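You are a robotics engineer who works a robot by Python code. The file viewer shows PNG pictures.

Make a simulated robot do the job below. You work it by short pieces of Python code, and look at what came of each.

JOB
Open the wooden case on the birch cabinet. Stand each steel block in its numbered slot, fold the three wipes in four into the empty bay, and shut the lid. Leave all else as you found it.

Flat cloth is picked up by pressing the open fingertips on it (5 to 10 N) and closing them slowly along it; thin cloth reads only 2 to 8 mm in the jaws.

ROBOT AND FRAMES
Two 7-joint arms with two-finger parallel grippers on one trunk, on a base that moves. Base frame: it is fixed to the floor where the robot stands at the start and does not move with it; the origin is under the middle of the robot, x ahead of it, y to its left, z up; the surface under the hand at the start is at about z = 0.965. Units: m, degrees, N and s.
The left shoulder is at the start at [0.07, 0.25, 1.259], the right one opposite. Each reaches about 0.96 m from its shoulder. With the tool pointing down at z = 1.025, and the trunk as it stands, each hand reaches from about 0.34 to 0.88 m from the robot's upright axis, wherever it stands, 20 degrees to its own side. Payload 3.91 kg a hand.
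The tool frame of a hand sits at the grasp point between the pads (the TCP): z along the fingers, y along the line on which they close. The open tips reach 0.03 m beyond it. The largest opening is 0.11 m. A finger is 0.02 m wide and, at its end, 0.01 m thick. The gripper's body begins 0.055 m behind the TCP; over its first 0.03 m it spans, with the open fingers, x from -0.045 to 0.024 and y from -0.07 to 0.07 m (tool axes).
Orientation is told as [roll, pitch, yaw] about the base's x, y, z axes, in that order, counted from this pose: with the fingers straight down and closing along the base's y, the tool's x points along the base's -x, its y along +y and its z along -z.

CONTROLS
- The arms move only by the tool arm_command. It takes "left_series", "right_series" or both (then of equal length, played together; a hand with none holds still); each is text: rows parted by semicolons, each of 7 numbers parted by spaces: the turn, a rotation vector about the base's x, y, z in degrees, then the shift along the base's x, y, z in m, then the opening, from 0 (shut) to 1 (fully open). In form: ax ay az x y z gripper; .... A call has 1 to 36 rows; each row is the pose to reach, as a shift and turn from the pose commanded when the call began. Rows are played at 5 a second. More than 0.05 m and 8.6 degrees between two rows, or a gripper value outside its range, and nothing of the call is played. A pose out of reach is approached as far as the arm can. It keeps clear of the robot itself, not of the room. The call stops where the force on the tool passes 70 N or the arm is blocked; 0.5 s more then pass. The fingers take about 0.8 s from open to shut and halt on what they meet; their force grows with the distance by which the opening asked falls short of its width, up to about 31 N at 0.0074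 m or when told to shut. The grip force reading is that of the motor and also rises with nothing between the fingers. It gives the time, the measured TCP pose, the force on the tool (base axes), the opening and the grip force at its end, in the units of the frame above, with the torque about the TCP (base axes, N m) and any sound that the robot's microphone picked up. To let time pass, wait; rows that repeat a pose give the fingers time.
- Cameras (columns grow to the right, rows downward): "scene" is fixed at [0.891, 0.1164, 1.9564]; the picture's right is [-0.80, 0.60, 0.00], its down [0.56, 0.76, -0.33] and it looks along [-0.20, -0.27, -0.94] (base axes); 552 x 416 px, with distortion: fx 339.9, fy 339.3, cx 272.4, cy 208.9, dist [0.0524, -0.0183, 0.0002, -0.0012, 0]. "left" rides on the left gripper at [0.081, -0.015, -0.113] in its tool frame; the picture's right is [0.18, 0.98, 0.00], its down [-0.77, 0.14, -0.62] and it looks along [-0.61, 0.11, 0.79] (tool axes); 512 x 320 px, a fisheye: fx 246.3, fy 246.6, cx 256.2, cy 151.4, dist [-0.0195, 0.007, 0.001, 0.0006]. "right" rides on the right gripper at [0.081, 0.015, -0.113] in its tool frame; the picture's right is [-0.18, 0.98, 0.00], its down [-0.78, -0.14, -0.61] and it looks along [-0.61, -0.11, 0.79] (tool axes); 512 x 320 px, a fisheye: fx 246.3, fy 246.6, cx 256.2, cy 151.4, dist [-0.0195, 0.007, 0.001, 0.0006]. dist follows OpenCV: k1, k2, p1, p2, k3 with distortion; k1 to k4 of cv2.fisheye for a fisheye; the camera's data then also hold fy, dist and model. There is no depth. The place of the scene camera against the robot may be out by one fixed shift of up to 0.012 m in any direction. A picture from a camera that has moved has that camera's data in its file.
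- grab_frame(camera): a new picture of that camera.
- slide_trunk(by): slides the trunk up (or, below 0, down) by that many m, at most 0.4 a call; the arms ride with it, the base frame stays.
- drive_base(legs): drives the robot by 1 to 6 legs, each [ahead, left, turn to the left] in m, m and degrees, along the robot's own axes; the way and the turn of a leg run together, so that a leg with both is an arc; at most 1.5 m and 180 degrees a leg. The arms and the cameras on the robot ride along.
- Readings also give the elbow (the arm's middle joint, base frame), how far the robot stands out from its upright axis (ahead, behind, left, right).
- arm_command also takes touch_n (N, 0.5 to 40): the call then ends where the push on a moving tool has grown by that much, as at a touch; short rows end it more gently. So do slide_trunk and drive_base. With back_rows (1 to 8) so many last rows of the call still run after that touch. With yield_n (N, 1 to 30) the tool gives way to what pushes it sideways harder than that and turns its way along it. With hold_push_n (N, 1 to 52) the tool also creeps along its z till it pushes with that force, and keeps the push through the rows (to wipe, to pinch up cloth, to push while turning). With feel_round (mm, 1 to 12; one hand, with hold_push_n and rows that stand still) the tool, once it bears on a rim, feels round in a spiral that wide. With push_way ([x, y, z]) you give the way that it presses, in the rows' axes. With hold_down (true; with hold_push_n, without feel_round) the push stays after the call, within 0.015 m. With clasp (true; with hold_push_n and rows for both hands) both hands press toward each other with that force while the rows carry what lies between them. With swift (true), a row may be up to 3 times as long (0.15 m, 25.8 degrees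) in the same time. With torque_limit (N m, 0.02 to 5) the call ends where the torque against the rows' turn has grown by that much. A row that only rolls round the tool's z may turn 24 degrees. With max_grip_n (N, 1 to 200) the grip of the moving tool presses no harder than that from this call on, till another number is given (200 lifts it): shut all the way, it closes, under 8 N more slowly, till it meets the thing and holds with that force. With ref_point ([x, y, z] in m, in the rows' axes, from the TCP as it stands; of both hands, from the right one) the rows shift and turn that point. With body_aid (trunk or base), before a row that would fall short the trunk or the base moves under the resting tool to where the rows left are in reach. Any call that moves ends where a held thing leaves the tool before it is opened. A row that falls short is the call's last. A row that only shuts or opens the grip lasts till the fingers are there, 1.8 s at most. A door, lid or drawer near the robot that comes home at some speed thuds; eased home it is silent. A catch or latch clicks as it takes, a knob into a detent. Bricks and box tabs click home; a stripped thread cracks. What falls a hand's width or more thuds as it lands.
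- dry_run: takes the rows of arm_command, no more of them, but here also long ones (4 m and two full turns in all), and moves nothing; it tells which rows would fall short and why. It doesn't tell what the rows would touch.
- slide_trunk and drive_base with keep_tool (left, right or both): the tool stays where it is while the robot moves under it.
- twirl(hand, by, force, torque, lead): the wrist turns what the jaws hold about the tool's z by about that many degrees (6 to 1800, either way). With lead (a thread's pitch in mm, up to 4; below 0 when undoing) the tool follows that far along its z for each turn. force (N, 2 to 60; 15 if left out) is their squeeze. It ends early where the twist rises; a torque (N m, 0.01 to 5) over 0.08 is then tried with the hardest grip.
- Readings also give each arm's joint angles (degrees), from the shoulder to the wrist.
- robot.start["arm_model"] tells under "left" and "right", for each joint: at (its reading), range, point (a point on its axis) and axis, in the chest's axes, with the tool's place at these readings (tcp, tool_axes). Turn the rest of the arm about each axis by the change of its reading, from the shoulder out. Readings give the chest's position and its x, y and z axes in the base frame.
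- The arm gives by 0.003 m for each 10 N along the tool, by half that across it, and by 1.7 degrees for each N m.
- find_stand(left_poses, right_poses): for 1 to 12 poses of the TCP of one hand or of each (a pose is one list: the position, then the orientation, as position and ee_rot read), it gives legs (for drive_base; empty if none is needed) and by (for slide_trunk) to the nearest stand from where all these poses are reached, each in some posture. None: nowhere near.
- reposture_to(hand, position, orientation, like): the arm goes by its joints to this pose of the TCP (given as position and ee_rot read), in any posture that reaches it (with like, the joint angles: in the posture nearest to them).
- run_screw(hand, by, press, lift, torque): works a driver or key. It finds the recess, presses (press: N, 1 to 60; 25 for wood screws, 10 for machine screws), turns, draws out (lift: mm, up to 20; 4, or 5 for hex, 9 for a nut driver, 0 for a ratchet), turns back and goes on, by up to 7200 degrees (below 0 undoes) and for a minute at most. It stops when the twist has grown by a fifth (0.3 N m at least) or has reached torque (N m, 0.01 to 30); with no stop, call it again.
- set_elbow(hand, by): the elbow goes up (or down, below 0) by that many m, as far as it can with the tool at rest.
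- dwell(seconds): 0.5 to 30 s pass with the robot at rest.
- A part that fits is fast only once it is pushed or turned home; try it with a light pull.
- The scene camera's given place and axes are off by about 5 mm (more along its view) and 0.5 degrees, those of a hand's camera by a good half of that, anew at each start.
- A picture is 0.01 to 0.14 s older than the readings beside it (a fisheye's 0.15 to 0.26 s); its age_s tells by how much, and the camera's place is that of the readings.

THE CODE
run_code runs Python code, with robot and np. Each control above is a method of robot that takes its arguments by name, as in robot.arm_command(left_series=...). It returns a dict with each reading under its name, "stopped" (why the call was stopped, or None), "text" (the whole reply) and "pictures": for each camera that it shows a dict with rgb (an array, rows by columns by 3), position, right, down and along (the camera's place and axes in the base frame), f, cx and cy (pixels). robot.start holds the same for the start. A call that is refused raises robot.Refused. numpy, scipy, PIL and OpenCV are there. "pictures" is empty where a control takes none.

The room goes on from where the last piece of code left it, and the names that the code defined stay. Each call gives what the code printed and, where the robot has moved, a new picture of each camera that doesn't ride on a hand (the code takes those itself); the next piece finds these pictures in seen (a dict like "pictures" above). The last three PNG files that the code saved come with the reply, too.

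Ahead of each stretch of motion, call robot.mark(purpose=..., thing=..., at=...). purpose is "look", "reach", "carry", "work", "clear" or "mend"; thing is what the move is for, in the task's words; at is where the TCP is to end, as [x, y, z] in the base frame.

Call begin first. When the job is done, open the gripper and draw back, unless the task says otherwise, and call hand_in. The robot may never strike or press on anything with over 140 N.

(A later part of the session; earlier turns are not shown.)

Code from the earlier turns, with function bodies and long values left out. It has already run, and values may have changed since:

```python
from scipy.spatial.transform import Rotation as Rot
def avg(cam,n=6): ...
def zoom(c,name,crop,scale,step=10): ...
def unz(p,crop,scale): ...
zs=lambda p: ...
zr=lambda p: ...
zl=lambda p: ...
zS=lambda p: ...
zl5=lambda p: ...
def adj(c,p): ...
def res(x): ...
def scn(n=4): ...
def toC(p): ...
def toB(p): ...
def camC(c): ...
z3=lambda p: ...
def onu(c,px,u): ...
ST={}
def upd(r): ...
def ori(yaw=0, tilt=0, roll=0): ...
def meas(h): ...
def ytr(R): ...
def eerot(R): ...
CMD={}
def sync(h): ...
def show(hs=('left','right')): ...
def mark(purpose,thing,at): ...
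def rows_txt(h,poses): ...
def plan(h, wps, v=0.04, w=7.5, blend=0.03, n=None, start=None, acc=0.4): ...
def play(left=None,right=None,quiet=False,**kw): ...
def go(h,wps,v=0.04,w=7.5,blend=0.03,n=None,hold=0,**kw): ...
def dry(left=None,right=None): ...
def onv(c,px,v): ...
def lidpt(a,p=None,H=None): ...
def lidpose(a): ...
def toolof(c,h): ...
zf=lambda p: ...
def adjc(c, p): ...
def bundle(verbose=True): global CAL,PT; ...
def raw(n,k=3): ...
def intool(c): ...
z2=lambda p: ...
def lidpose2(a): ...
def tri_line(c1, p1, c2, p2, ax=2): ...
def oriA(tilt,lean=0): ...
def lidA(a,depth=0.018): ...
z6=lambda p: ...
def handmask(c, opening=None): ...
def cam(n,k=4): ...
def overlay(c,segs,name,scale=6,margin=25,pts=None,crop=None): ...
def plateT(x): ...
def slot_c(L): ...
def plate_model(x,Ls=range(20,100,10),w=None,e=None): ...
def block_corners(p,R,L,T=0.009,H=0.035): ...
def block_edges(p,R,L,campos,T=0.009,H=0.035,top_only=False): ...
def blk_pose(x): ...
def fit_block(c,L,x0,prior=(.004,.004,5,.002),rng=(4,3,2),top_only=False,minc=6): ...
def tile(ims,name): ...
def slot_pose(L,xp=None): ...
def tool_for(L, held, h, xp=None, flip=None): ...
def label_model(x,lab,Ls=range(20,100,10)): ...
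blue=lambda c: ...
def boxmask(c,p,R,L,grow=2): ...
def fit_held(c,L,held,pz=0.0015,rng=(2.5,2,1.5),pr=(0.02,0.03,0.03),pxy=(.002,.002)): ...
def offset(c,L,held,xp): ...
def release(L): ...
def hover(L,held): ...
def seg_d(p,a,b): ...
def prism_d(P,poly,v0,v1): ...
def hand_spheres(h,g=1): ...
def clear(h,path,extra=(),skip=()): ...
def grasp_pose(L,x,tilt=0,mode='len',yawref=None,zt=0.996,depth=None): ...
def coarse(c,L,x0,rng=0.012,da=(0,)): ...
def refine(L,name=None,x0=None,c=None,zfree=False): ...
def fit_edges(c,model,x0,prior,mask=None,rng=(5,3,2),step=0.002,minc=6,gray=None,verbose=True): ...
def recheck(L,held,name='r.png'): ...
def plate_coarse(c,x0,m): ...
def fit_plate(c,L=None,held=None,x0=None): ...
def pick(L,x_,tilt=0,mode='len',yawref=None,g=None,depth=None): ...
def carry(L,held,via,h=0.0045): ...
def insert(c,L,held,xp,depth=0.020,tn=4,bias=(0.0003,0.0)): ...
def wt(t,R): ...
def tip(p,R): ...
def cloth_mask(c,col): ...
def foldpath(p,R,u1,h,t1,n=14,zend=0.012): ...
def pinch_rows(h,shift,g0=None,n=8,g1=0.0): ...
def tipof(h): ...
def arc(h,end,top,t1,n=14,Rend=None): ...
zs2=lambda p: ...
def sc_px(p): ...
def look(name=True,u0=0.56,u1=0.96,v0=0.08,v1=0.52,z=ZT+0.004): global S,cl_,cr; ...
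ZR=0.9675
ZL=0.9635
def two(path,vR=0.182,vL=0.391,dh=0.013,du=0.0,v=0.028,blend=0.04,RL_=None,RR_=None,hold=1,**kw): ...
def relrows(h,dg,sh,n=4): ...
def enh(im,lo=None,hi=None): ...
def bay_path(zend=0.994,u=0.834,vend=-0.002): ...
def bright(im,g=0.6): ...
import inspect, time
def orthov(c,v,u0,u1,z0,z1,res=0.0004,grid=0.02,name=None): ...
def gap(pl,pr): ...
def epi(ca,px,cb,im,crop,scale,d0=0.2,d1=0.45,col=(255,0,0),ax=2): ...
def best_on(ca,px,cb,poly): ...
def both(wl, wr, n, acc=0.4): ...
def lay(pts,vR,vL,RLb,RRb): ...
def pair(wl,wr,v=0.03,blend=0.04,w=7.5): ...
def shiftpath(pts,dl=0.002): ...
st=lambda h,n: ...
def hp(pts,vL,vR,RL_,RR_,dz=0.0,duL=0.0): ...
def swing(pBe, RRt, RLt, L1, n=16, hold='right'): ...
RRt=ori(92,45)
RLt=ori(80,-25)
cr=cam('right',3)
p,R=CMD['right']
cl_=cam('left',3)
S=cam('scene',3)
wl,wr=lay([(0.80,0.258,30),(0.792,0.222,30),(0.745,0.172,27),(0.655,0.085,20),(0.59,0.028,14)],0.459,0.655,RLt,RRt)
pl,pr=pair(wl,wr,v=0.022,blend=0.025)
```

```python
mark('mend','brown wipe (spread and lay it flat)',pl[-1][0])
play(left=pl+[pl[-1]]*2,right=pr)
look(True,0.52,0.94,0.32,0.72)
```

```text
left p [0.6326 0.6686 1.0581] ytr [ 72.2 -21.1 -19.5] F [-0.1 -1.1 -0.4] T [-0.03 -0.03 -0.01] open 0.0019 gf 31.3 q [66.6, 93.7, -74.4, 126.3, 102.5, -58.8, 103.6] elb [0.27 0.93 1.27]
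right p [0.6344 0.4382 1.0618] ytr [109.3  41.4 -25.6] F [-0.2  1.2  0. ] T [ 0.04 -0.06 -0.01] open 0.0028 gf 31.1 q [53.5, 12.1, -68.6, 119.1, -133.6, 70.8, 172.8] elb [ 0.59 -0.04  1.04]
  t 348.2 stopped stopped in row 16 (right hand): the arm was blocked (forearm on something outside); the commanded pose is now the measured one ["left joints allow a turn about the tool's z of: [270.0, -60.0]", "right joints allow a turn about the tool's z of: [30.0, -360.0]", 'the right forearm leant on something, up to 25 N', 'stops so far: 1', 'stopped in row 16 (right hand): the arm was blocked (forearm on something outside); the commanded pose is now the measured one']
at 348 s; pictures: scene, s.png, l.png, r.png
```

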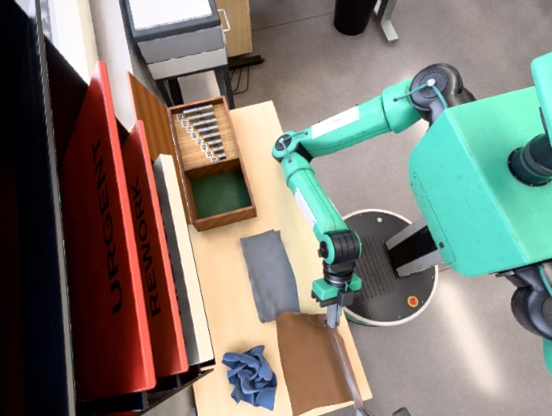

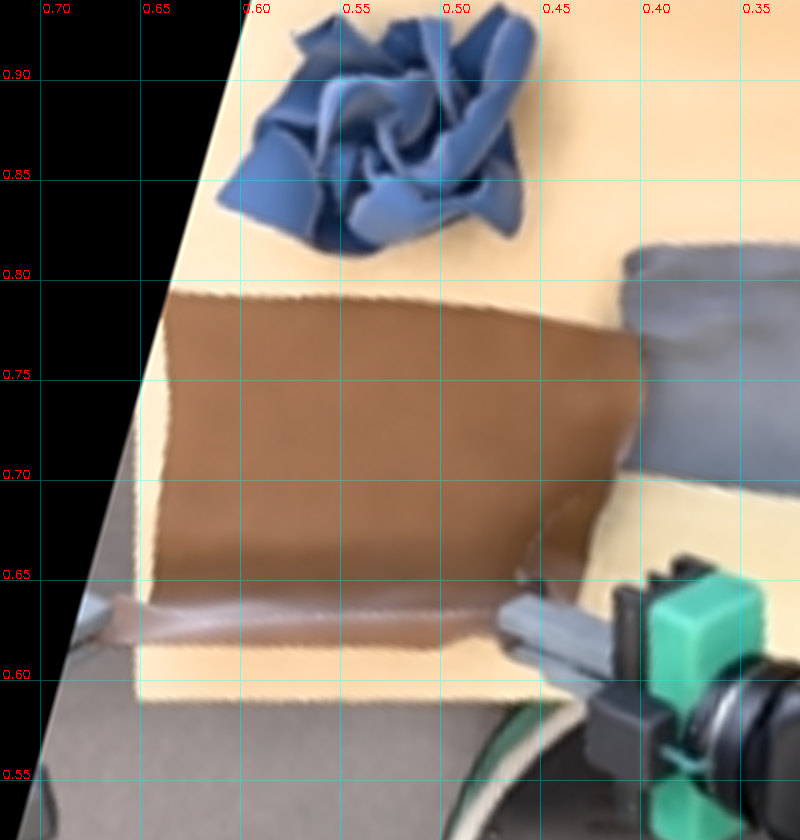

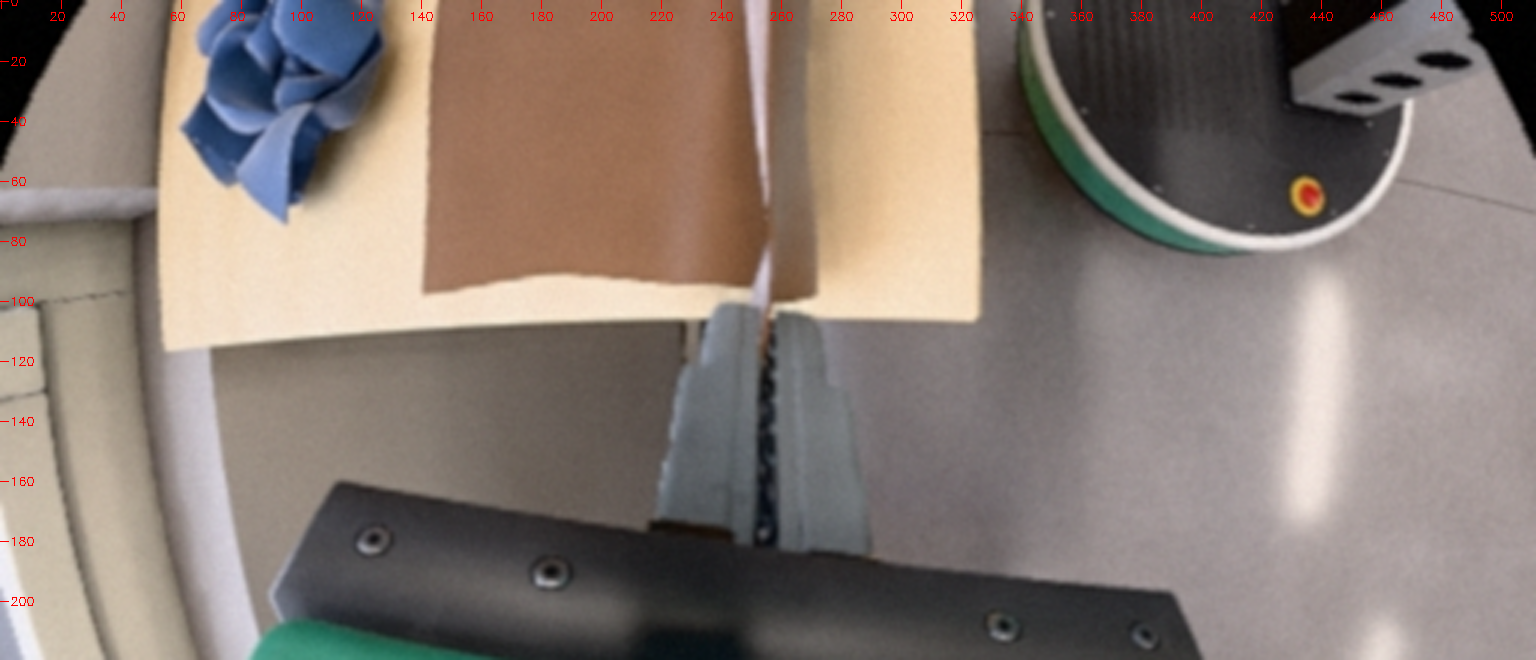

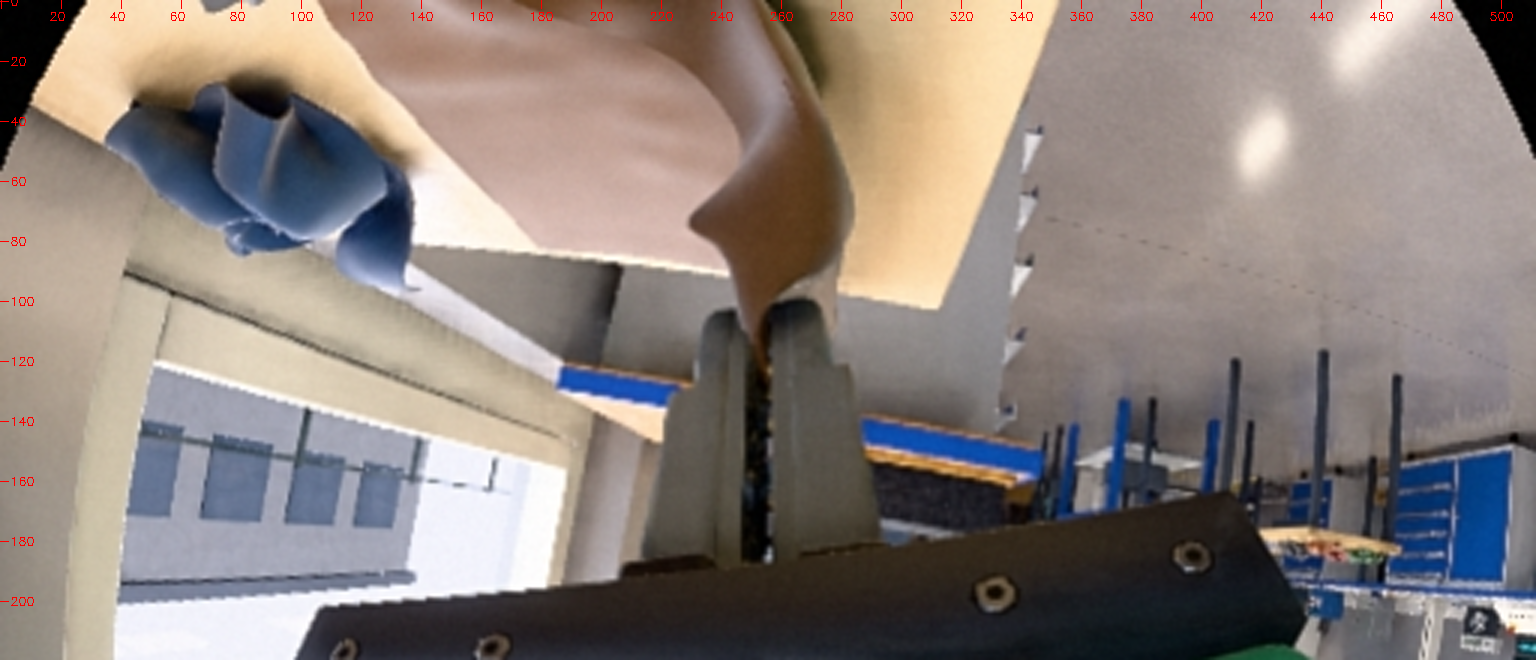

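```python
sync('left');sync('right')
p,R=CMD['right'];tp=tipof('right')
Rn=R@Rot.from_euler('z',-26,degrees=True).as_matrix()
print(ytr(Rn).round(1))
pr=plan('right',[(tip(tp+[0,0.002,0.004],Rn),Rn,0)],0.01,w=7.0)
dry(right=pr)
mark('mend','right elbow (lift it off the cabinet)',pr[-1][0])
play(right=pr)
r=upd(robot.set_elbow(hand='right',by=0.16));sync('right');show(('right',))
```

```text
[135.6  26.9 -40.7]
every row is in reach
right p [0.6392 0.4357 1.066 ] ytr [112.3  40.  -28.2] F [-0.3  2.1  0.1] T [ 0.02 -0.03 -0.01] open 0.0028 gf 31.4 q [53.5, 11.9, -67.8, 118.8, -133.7, 71.3, 169.8] elb [ 0.59 -0.04  1.04]
  t 349.1 stopped stopped in row 3 (right hand): the arm was blocked (forearm on something outside); the commanded pose is now the measured one ["right joints allow a turn about the tool's z of: [30.0, -360.0]", 'the right forearm leant on something, up to 61 N', 'hardest press of base, trunk or arm so far: 60 N', 'stops so far: 2', 'stopped in row 3 (right hand): the arm was blocked (forearm on something outside); the commanded pose is now the measured one']
right p [0.6381 0.4366 1.0655] ytr [112.2  40.1 -27.9] F [-0.1  1.6  0.2] T [ 0.03 -0.01  0.01] open 0.0028 gf 30.8 q [56.0, 12.9, -70.4, 118.9, -133.0, 69.2, 172.1] elb [ 0.6  -0.04  1.05]
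  t 349.9 stopped None ['right hand out of reach, approached as far as the arm can: row 1', 'the right forearm leant on something, up to 36 N', 'hardest press of base, trunk or arm so far: 60 N', 'stops so far: 2']
at 350 s; hardest press of base, trunk or arm so far: 60 N; pictures: scene
```

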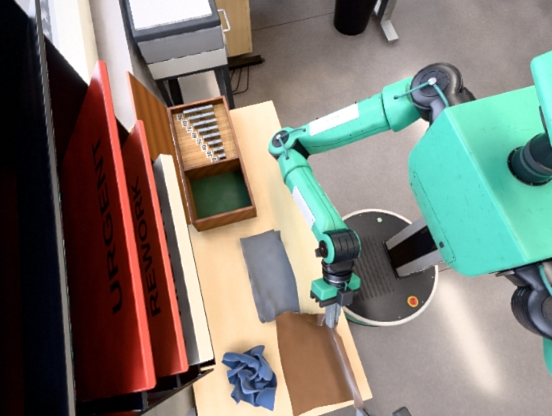

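```python
print([k for k in ST.keys()]); 
for k in ST:
    if 'chest' in k or 'trunk' in k: print(k,ST[k])
AM=robot.start['arm_model']
def chest():
    ks=[k for k in ST if 'chest' in k];return ks
print(ST['text'])
```

```text
['stopped', 'text', 'time_s', 'left_position', 'left_ee_rot', 'left_force', 'left_torque', 'left_opening', 'left_finger_force', 'left_joint angles', 'left_elbow', 'right_position', 'right_ee_rot', 'right_force', 'right_torque', 'right_opening', 'right_finger_force', 'right_joint angles', 'right_elbow', 'trunk travel left (down, up)', 'robot x, y, heading', 'stands out', 'chest position', 'chest axes', 'arm_model', "right joints allow a turn about the tool's z of", 'left_mean force', 'right_mean force', 'heard', 'stopped in row 7 (right hand)', 'right hand out of reach, approached as far as the arm can', 'stopped in row 9 (right hand)', 'stopped in row 3 (right hand)', 'stopped in row 8 (right hand)', "left joints allow a turn about the tool's z of", 'stopped in row 4 (right hand)', 'stopped in row 5 (right hand)', 'the right forearm leant on something, up to 25 N', 'stops so far', 'stopped in row 16 (right hand)', 'the right forearm leant on something, up to 61 N', 'hardest press of base, trunk or arm so far', 'the right forearm leant on something, up to 36 N']
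trunk travel left (down, up) [-0.703, 0.237]
chest position [0.2941, 0.1897, 1.2678]
chest axes [[0.9316, -0.3636, -0.0026], [0.3636, 0.9316, -0.0017], [0.003, 0.0007, 1.0]]
hardest press of base, trunk or arm so far 60 N
time_s: 349.9
left_position: [0.8302, 0.3949, 1.0597]
left_ee_rot: [-19.5, 21.1, 51.0]
left_force: [-0.8, -0.9, -0.1]
left_torque: [-0.07, -0.06, 0.0]
left_opening: 0.0019
left_finger_force: 30.7
left_joint angles: [66.6, 93.8, -74.4, 126.5, 102.5, -58.7, 103.7]
left_elbow: [0.5881, 0.7711, 1.2761]
right_position: [0.7525, 0.1776, 1.0655]
right_ee_rot: [-27.9, -40.1, 91.1]
right_force: [0.5, 1.5, 0.2]
right_torque: [0.02, -0.02, 0.01]
right_opening: 0.0028
right_finger_force: 30.8
right_joint angles: [56.0, 12.9, -70.4, 118.9, -133.0, 69.2, 172.1]
right_elbow: [0.5469, -0.2561, 1.0531]
right hand out of reach, approached as far as the arm can: row 1
the right forearm leant on something, up to 36 N
trunk travel left (down, up): [-0.703, 0.237]
robot x, y, heading: [0.2911, 0.1902, -21.4]
stands out: [0.48, 0.29, 0.72, 0.4]
chest position: [0.2941, 0.1897, 1.2678]
chest axes: [[0.9316, -0.3636, -0.0026], [0.3636, 0.9316, -0.0017], [0.003, 0.0007, 1.0]]
hardest press of base, trunk or arm so far: 60 N
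stops so far: 2
at 350 s; hardest press of base, trunk or arm so far: 60 N; pictures: none, as the robot has not moved
```

```python
MC=np.array([toC(e) for e in np.eye(3)]).T   # base -> cabinet
def fk(h,q,dz=0.0):
    m=AM[h];pts=np.array(m['point'],float);ax=np.array(m['axis'],float);ax/=np.linalg.norm(ax,axis=1)[:,None]
    tcp=np.array(m['tcp'],float);Rt=np.array(m['tool_axes'],float).T
    for i in range(7):
        Ri=Rot.from_rotvec(ax[i]*np.radians(q[i]-m['at'][i])).as_matrix();o=pts[i].copy()
        pts[i+1:]=(pts[i+1:]-o)@Ri.T+o;ax[i+1:]=ax[i+1:]@Ri.T;tcp=Ri@(tcp-o)+o;Rt=Ri@Rt
    Rc=MC@np.array(ST['chest axes']).T;pc=MC@np.array(ST['chest position'])+[0,0,dz]
    return Rc@tcp+pc,Rc@Rt,pts@Rc.T+pc,ax@Rc.T
q=np.array(ST['right_joint angles']);p_,R_,pts,ax=fk('right',q);pm,Rm_=meas('right')
print(p_-pm,np.degrees(Rot.from_matrix(R_@Rm_.T).magnitude()),pts.round(3))
def jac(p,pts,ax): return np.vstack([np.cross(ax,p-pts).T,ax.T])
def step_to(h,q,p,R,dz=0,it=6,W=np.ones(7)):
    q=np.array(q,float)
    for _ in range(it):
        p_,R_,pts,ax=fk(h,q,dz);e=np.r_[p-p_,Rot.from_matrix(R@R_.T).as_rotvec()];J=jac(p_,pts,ax)*W
        q+=np.degrees(W*(J.T@np.linalg.solve(J@J.T+1e-6*np.eye(6),e)))
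    return q
def swivel(h,q,p,R,dz=0,steps=range(-60,61,1)):
    # family of postures for one tool pose: list of (elbow z, q)
    q0=step_to(h,q,p,R,dz,it=30);out=[]
    for sg in (1,-1):
        q=q0.copy();prev=None
        for k in range(70):
            p_,R_,pts,ax=fk(h,q,dz);n=np.linalg.svd(jac(p_,pts,ax))[2][-1]
            if prev is None: n=n*sg
            elif n@prev<0: n=-n
            prev=n;out.append((pts[3].copy(),q.copy()));q=step_to(h,q+n*2.5,p,R,dz,it=2)
    return out
RNG=np.array(AM['right']['range'])
def elbow_span(h,q,p,R,dz=0,margin=4):
    ok=[(e,qq) for e,qq in swivel(h,q,p,R,dz) if np.all(qq>RNG[:,0]+margin) and np.all(qq<RNG[:,1]-margin)]
    if not ok: return None
    hi=max(ok,key=lambda a:a[0][2]);return hi[0].round(2),hi[1].round(0)
tp=tipof('right')
for yw,ln,t in [(92,45,19),(110,35,15),(120,25,12),(130,20,10),(140,15,10),(150,10,10)]:
    R=wt(t,ori(yw,ln));print(yw,ln,t,elbow_span('right',q,tip([0.59,0.459,ZR+0.028],R),R))
# what a plain roll does to the elbow under a least-motion rule
qq=q.copy();p,R=meas('right');off=p_-pm
for a in range(5,65,5):
    Rn=R@Rot.from_euler('z',-a,degrees=True).as_matrix();qq=step_to('right',qq,p+off,Rn@(Rm_.T@R_));print(a,fk('right',qq)[2][3].round(3),qq.round(0))
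```

```text
[-0.0039  0.0006  0.0014] 0.2841448990918844 [[ 0.27   0.109  1.269]
 [ 0.27   0.034  1.269]
 [ 0.367  0.006  1.204]
 [ 0.6   -0.039  1.055]
 [ 0.61   0.074  1.094]
 [ 0.592  0.304  1.195]
 [ 0.604  0.342  1.158]]
92 45 19 (array([ 0.53, -0.02,  0.97]), array([  39.,   10.,  -67.,  123., -144.,   75.,  168.]))
110 35 15 (array([ 0.64, -0.02,  1.12]), array([  67.,   10.,  -83.,  115., -117.,   69.,  167.]))
120 25 12 (array([0.56, 0.18, 1.51]), array([ 132.,  -19., -135.,  109.,  -26.,   11.,  124.]))
130 20 10 (array([0.57, 0.18, 1.5 ]), array([ 130.,  -19., -133.,  105.,  -34.,   22.,  122.]))
140 15 10 (array([0.57, 0.18, 1.49]), array([ 128.,  -19., -129.,  103.,  -45.,   30.,  124.]))
150 10 10 (array([0.58, 0.18, 1.47]), array([ 125.,  -19., -125.,  102.,  -57.,   39.,  125.]))
5 [ 0.604 -0.042  1.062] [  57.   13.  -72.  119. -133.   68.  168.]
10 [ 0.608 -0.044  1.069] [  58.   14.  -73.  119. -132.   67.  164.]
15 [ 0.611 -0.047  1.076] [  60.   14.  -74.  119. -132.   66.  160.]
20 [ 0.615 -0.049  1.083] [  61.   14.  -75.  119. -132.   65.  156.]
25 [ 0.618 -0.051  1.09 ] [  62.   15.  -76.  119. -132.   64.  152.]
30 [ 0.621 -0.053  1.097] [  63.   15.  -77.  119. -131.   63.  148.]
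35 [ 0.624 -0.055  1.105] [  64.   15.  -78.  119. -131.   62.  144.]
40 [ 0.627 -0.056  1.112] [  66.   16.  -79.  119. -131.   61.  140.]
45 [ 0.63  -0.058  1.12 ] [  67.   16.  -81.  119. -131.   60.  136.]
50 [ 0.633 -0.059  1.127] [  68.   16.  -82.  119. -130.   59.  132.]
55 [ 0.636 -0.06   1.135] [  69.   16.  -83.  119. -130.   58.  128.]
60 [ 0.638 -0.061  1.143] [  71.   16.  -84.  119. -130.   57.  124.]
at 350 s; hardest press of base, trunk or arm so far: 60 N; pictures: none, as the robot has not moved
```

```python
mark('mend','right elbow (lift it off the cabinet)',CMD['right'][0]+[0,0,0.05])
r=upd(robot.slide_trunk(by=0.05));sync('left');sync('right');show()
tpR=tipof('right');tpL=tipof('left');print(tpR,tpL)
```

```text
left p [0.6331 0.6673 1.1079] ytr [ 72.2 -21.1 -19.5] F [-0.1 -1.4 -0.1] T [-0.03 -0.06  0.01] open 0.0019 gf 30.7 q [66.8, 93.7, -74.8, 126.4, 102.5, -58.6, 103.6] elb [0.27 0.93 1.33]
right p [0.6393 0.4362 1.1144] ytr [112.1  40.2 -27.9] F [-0.   1.5  0.4] T [ 0.01 -0.01  0.02] open 0.0028 gf 31.4 q [56.0, 12.9, -70.5, 118.9, -132.9, 69.0, 172.1] elb [ 0.6  -0.04  1.1 ]
  t 351.1 stopped None ['hardest press of base, trunk or arm so far: 60 N', 'stops so far: 2']
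[0.6459 0.4573 1.0941] [0.6396 0.6545 1.0815]
at 351 s; hardest press of base, trunk or arm so far: 60 N; pictures: scene
```

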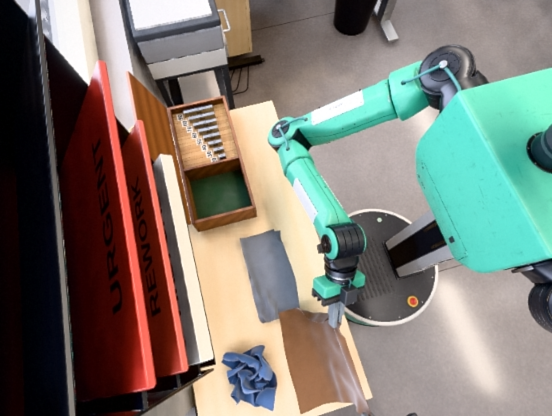

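```python
RRn=wt(14,ori(128,24));RLn=CMD['left'][1]
pr=plan('right',[(tip([0.668,0.463,tpR[2]+0.004],RRn),RRn,0)],0.01,w=6.0)
pl=plan('left',[(tip([0.668,0.657,tpR[2]-0.002],RLn),RLn,0)],0.01,n=len(pr))
print(len(pr));dry(left=pl,right=pr)
play(left=pl[:2],right=pr[:2])
```

```text
8
every row is in reach
left p [0.6385 0.6675 1.1112] ytr [ 72.1 -21.  -19.5] F [ 0.  -0.9 -0.2] T [-0.02 -0.02 -0.01] open 0.0019 gf 31.3 q [67.1, 93.0, -74.4, 125.6, 102.6, -59.3, 103.8] elb [0.28 0.93 1.32]
right p [0.6444 0.4402 1.1178] ytr [115.9  34.8 -25. ] F [-0.3  0.7  0. ] T [ 0.08 -0.03 -0.04] open 0.0028 gf 30.8 q [57.4, 10.3, -68.4, 115.3, -126.3, 74.6, 163.8] elb [ 0.61 -0.03  1.11]
  t 352.3 stopped None ["left joints allow a turn about the tool's z of: [270.0, -60.0]", "right joints allow a turn about the tool's z of: [30.0, -360.0]", 'hardest press of base, trunk or arm so far: 60 N', 'stops so far: 2']
at 352 s; hardest press of base, trunk or arm so far: 60 N; pictures: scene
```

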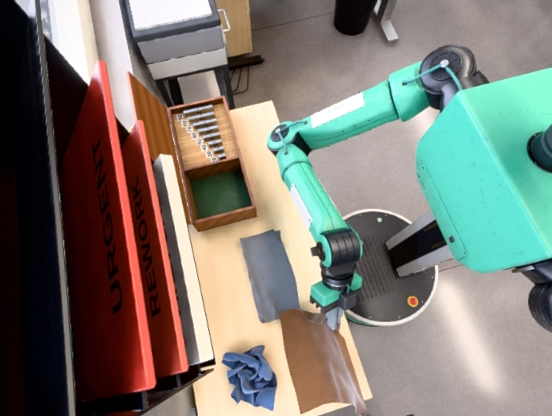

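```python
play(left=pl[2:],right=pr[2:])
if toC(ST['right_elbow'])[2]<1.24:
    r=upd(robot.set_elbow(hand='right',by=float(1.29-toC(ST['right_elbow'])[2])));show(('right',))
look(True,0.52,0.94,0.32,0.72)
```

```text
left p [0.661  0.6698 1.1193] ytr [ 72.1 -21.1 -19.5] F [-0.2 -1.1 -0.2] T [-0.03 -0.04 -0.01] open 0.0019 gf 31.3 q [67.9, 90.0, -72.8, 122.4, 103.1, -61.8, 103.9] elb [0.29 0.93 1.32]
right p [0.6679 0.4533 1.1278] ytr [131.8  15.1 -11.4] F [0.2 1.1 0.5] T [ 0.07  0.01 -0.06] open 0.0028 gf 31.0 q [71.1, 1.5, -72.1, 98.2, -106.2, 90.1, 140.4] elb [0.65 0.04 1.2 ]
  t 354.0 stopped None ["left joints allow a turn about the tool's z of: [270.0, -60.0]", "right joints allow a turn about the tool's z of: [40.0, -310.0]", 'hardest press of base, trunk or arm so far: 60 N', 'stops so far: 2']
right p [0.6683 0.4538 1.1271] ytr [131.7  15.  -11.5] F [0.  0.8 0.2] T [ 0.09 -0.02 -0.06] open 0.0028 gf 31.0 q [84.3, 4.0, -85.6, 98.1, -95.2, 75.8, 143.2] elb [0.67 0.02 1.28]
  t 354.9 stopped None ['hardest press of base, trunk or arm so far: 60 N', 'stops so far: 2']
at 355 s; hardest press of base, trunk or arm so far: 60 N; pictures: scene, s.png, l.png, r.png
```

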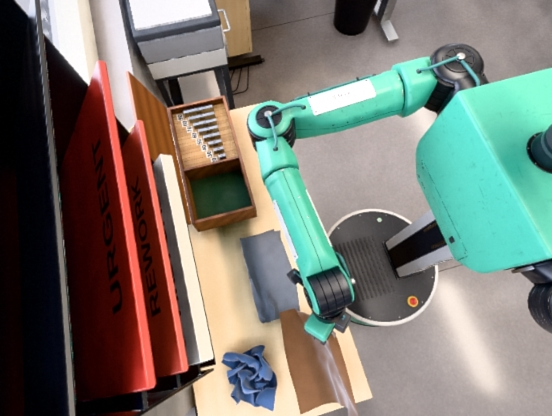

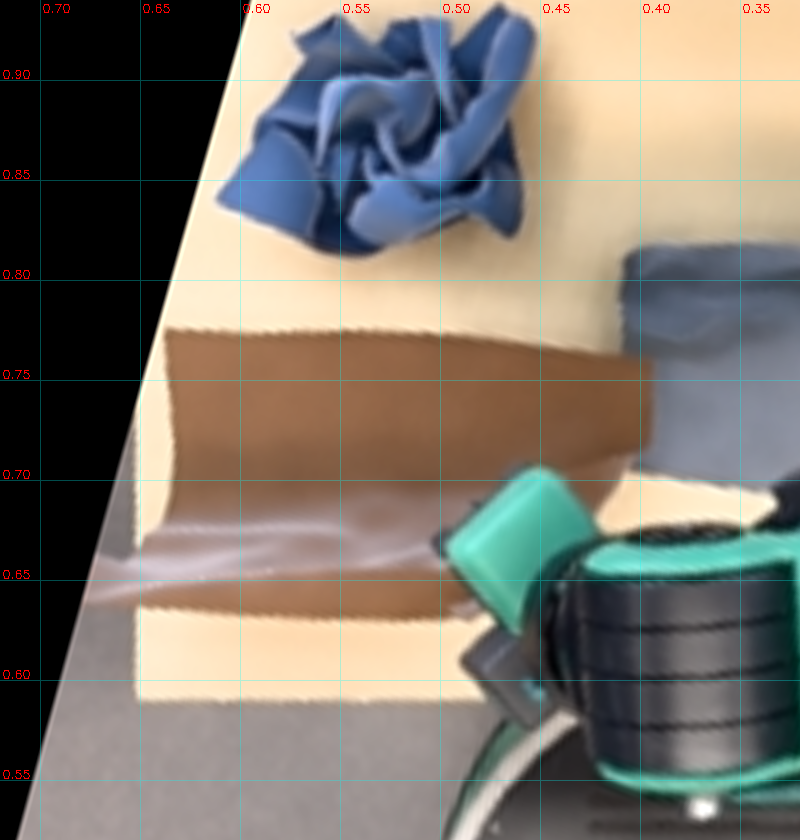

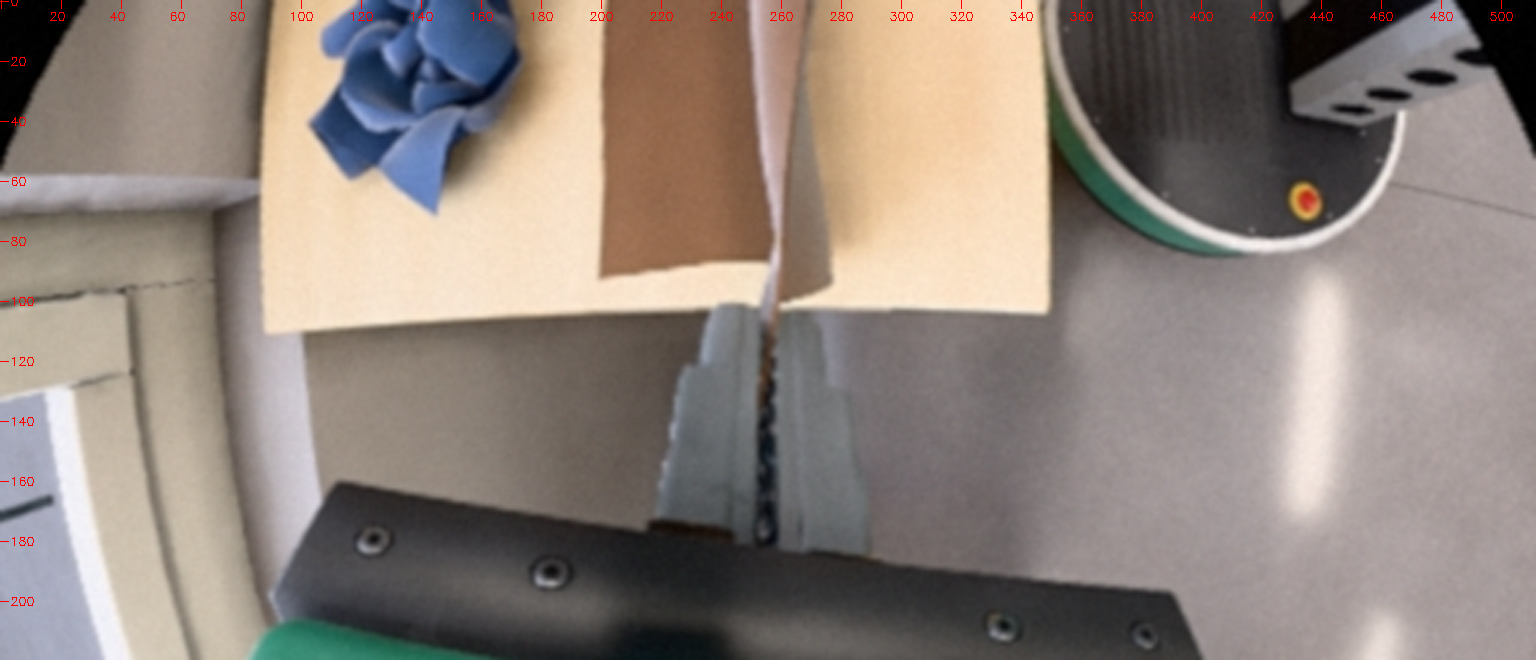

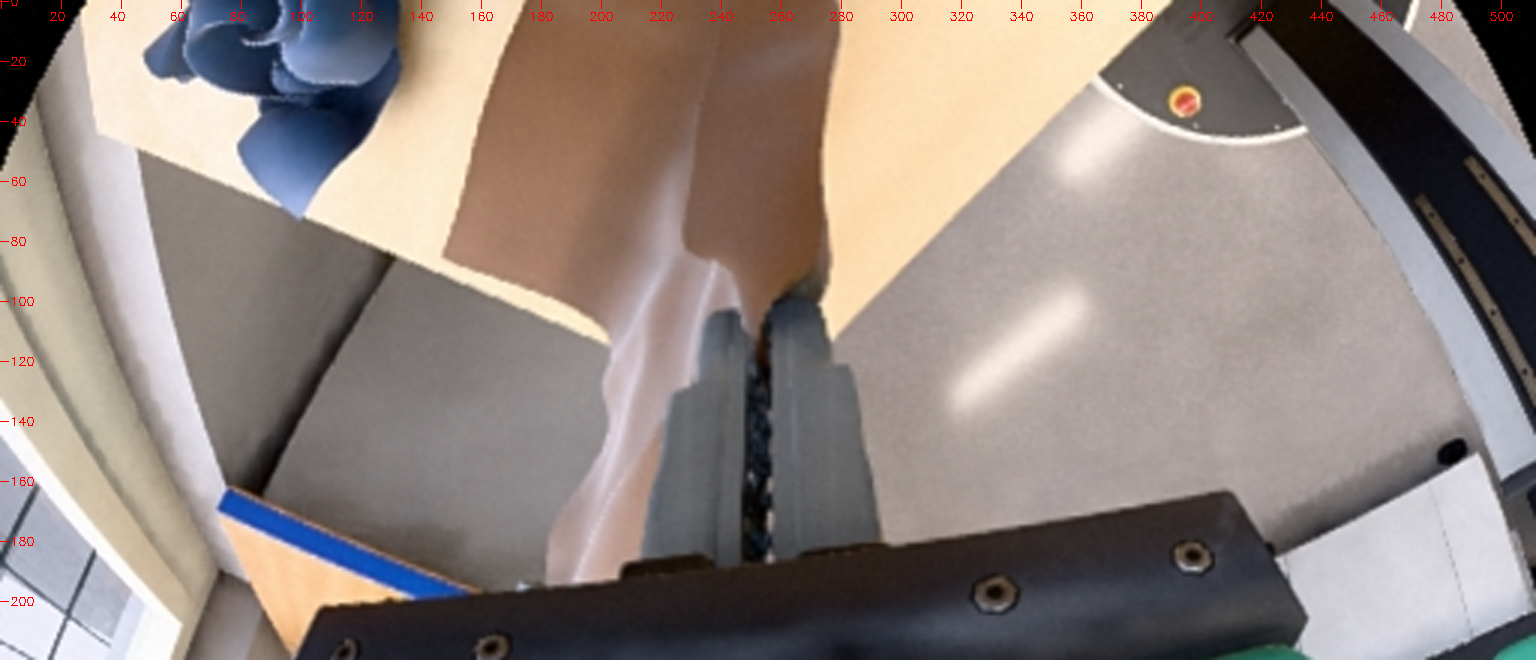

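```python
def track(h,path,dz=0):
    q=np.array(ST[h+'_joint angles'],float);p0,R0m,_,_=fk(h,q);pm,Rm_=meas(h);off=p0-pm;Ro=Rm_.T@R0m
    E=[];Q=[]
    for p,R,_ in path:
        q=step_to(h,q,p+off,R@Ro,it=3);E.append(fk(h,q)[2][3]);Q.append(q.copy())
    E=np.array(E);Q=np.array(Q);m=np.minimum(Q-RNG[:,0],RNG[:,1]-Q)
    i=E[:,2].argmin();j=np.unravel_index(m.argmin(),m.shape)
    print(h,'lowest elbow',E[i].round(2),'row',i,'| least joint margin %.0f (joint %d, row %d)'%(m.min(),j[1]+1,j[0]),'| end q',Q[-1].round(0))
RRb=ori(126,24)
wl1,wr1=lay([(0.74,0.20,22),(0.805,0.252,28)],0.472,0.667,RLt,RRb)
pl,pr=pair(wl1,wr1,v=0.025)
wl2,wr2=lay([(0.797,0.220,28),(0.75,0.170,25),(0.66,0.085,18),(0.595,0.028,12)],0.472,0.667,RLt,RRb)
n=max(len(plan('left',wl2,0.022,blend=0.025,start=pl[-1])),len(plan('right',wr2,0.022,blend=0.025,start=pr[-1])))
pl2=plan('left',wl2,0.022,blend=0.025,start=pl[-1],n=n);pr2=plan('right',wr2,0.022,blend=0.025,start=pr[-1],n=n)
dry(left=pl+pl2,right=pr+pr2);clear('left',pl+pl2);clear('right',pr+pr2);track('right',pr+pr2);track('left',pl+pl2)
```

```text
every row is in reach
left 25 rows; clearance {}
right 25 rows; clearance {'rack': (0.024, 8, (0.018, -0.075, -0.09))}
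right lowest elbow [0.66 0.03 1.22] row 24 | least joint margin 18 (joint 7, row 24) | end q [  76.    2.  -94.  104. -107.   70.  154.]
left lowest elbow [0.37 0.92 1.3 ] row 11 | least joint margin 19 (joint 4, row 24) | end q [ 58.  94. -81. 125.  99. -51. 100.]
at 355 s; hardest press of base, trunk or arm so far: 60 N; pictures: scene
```

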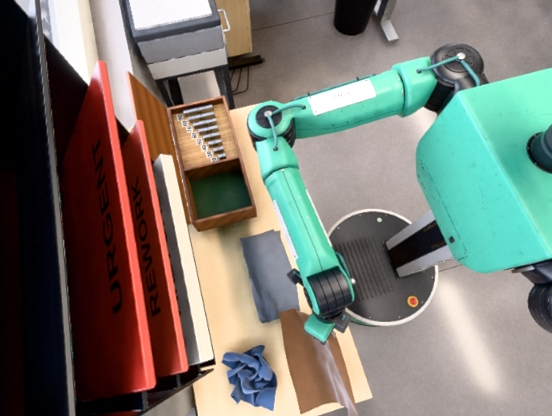

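```python
mark('mend','brown wipe (spread and lay it flat)',pl2[-1][0])
play(left=pl+[pl[-1]],right=pr,quiet=True);print(toC(ST['right_elbow']),ST['right_joint angles'])
if not ST['stopped'] and toC(ST['right_elbow'])[2]>1.22:
    play(left=pl2+[pl2[-1]]*2,right=pr2)
look(True,0.52,0.94,0.32,0.72)
```

```text
[0.6708 0.0425 1.3581] [95.2, 0.9, -80.4, 80.6, -95.8, 79.1, 129.5]
left p [0.5915 0.6784 1.0194] ytr [ 74.8 -22.4 -13. ] F [-0.2 -0.8 -0.3] T [-0.03 -0.06  0.02] open 0.0019 gf 30.9 q [52.5, 94.5, -76.6, 125.6, 98.7, -50.6, 100.5] elb [0.27 0.93 1.33]
right p [0.595  0.4621 1.0244] ytr [129.4  16.5 -10.3] F [0.4 1.2 0.5] T [ 0.02 -0.   -0.02] open 0.0028 gf 31.3 q [75.3, 2.5, -94.0, 104.3, -107.4, 69.9, 154.7] elb [0.66 0.03 1.22]
  t 361.7 stopped None ["left joints allow a turn about the tool's z of: [270.0, -70.0]", "right joints allow a turn about the tool's z of: [20.0, -330.0]", 'hardest press of base, trunk or arm so far: 60 N', 'stops so far: 2']
at 362 s; hardest press of base, trunk or arm so far: 60 N; pictures: scene, s.png, l.png, r.png
```

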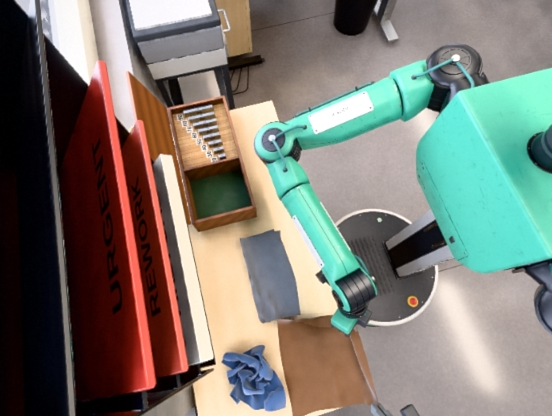

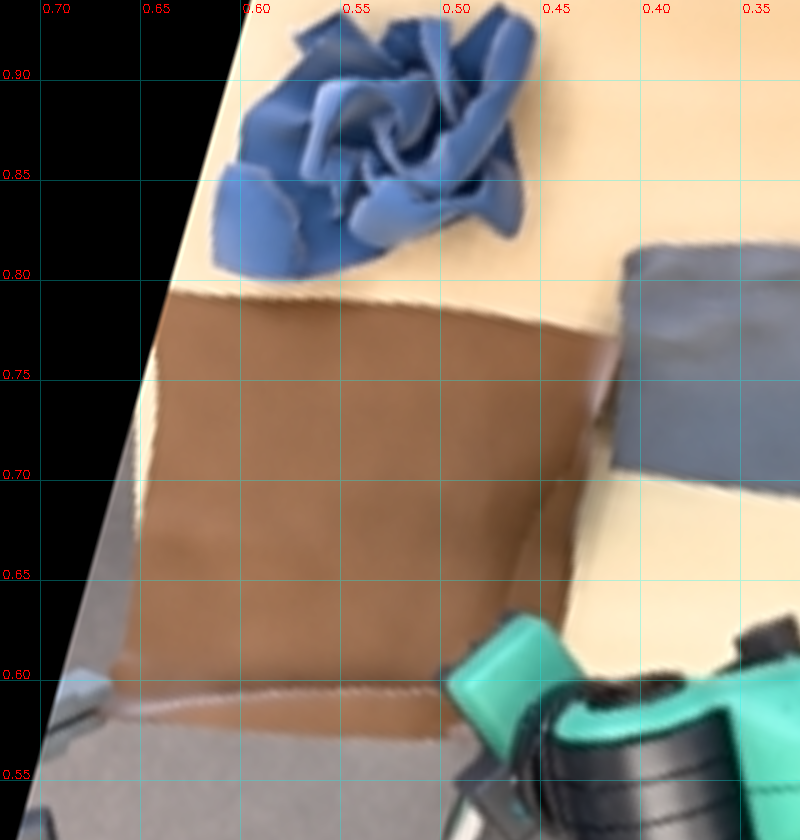

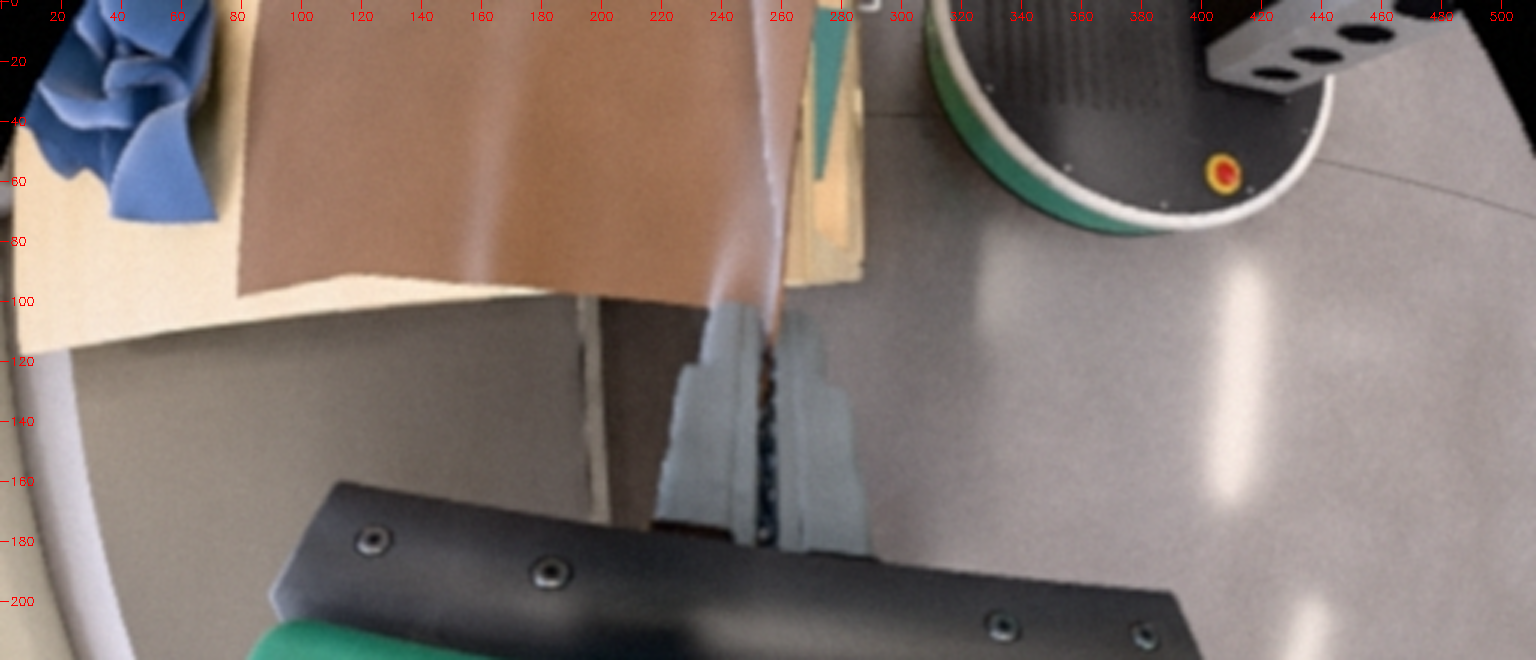

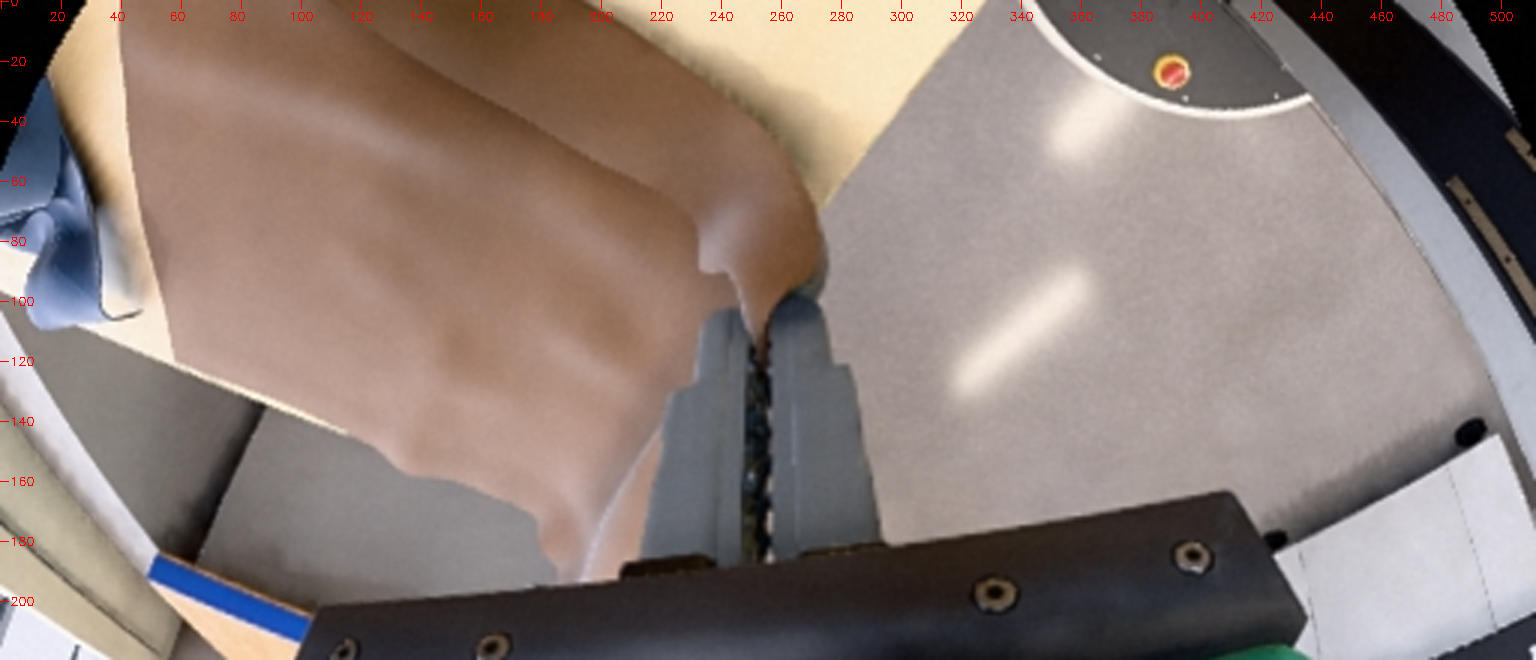

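```python
Ra_=CMD['left'][1];Rb_=CMD['right'][1]
wl=[(tip([0.577,0.665,ZL+0.018],Ra_),Ra_,0.0),(tip([0.571,0.667,ZL+0.018],Ra_),Ra_,0.28,0.004)]
wr=[(tip([0.577,0.472,ZR+0.022],Rb_),Rb_,0.0),(tip([0.572,0.468,ZR+0.026],Rb_),Rb_,0.34,0.004)]
pl,pr=pair(wl,wr,v=0.012,blend=0)
RLm=ori(85,-5);R2=ori(180,0)
Ra2=wt(10,ori(80,-22));Rb2=wt(10,ori(132,18))
wl2=[(tip([0.572,0.68,ZL+0.055],Ra2),Ra2,0.40),(tip([0.63,0.65,ZL+0.07],wt(4,RLm)),wt(4,RLm),0.48),(tip([0.67,0.63,ZL+0.055],RLm),RLm,0.48)]
wr2=[(tip([0.572,0.455,ZR+0.075],Rb2),Rb2,0.40),(tip([0.66,0.37,ZR+0.085],ori(155,8)),ori(155,8),0.55),(tip([0.757,0.292,ZR+0.05],R2),R2,0.72)]
n=max(len(plan('left',wl2,0.03,start=pl[-1])),len(plan('right',wr2,0.03,start=pr[-1])))
pl2=plan('left',wl2,0.03,start=pl[-1],n=n);pr2=plan('right',wr2,0.03,start=pr[-1],n=n)
dry(left=pl+pl2,right=pr+pr2);track('right',pr+pr2);track('left',pl+pl2);clear('right',pr+pr2)
mark('clear','brown wipe (let the edge down)',pr[-1][0])
play(left=pl+[pl[-1]],right=pr,quiet=True)
mark('reach','gray wipe (middle of the strip)',tip([0.757,0.292,ZR],R2))
play(left=pl2+[pl2[-1]],right=pr2)
look(True,0.52,0.94,0.12,0.72)
```

```text
every row is in reach
right lowest elbow [0.66 0.04 1.21] row 2 | least joint margin 14 (joint 7, row 4) | end q [ 85.  17. -96.  94. -95.  83.  78.]
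left lowest elbow [0.4  0.91 1.25] row 16 | least joint margin 14 (joint 4, row 9) | end q [ 60.  72. -68. 120.  82. -85. 132.]
right 17 rows; clearance {}
left p [0.6704 0.6324 1.0498] ytr [85.  -5.  -0.1] F [-0.2  0.6 -0.1] T [-0.07 -0.03  0.  ] open 0.0527 gf 0.1 q [63.2, 72.4, -71.8, 120.6, 82.8, -84.1, 132.1] elb [0.4  0.91 1.26]
right p [0.756  0.2915 1.0481] ytr [-179.8   -0.1    0.2] F [0.4 0.1 0.4] T [0.   0.05 0.  ] open 0.0778 gf 0.0 q [84.7, 16.6, -94.8, 94.9, -95.9, 84.1, 78.4] elb [ 0.66 -0.07  1.28]
  t 366.0 stopped None ["left joints allow a turn about the tool's z of: [300.0, -40.0]", "right joints allow a turn about the tool's z of: [90.0, -250.0]", 'hardest press of base, trunk or arm so far: 60 N', 'stops so far: 2']
at 366 s; hardest press of base, trunk or arm so far: 60 N; pictures: scene, s.png, l.png, r.png
```

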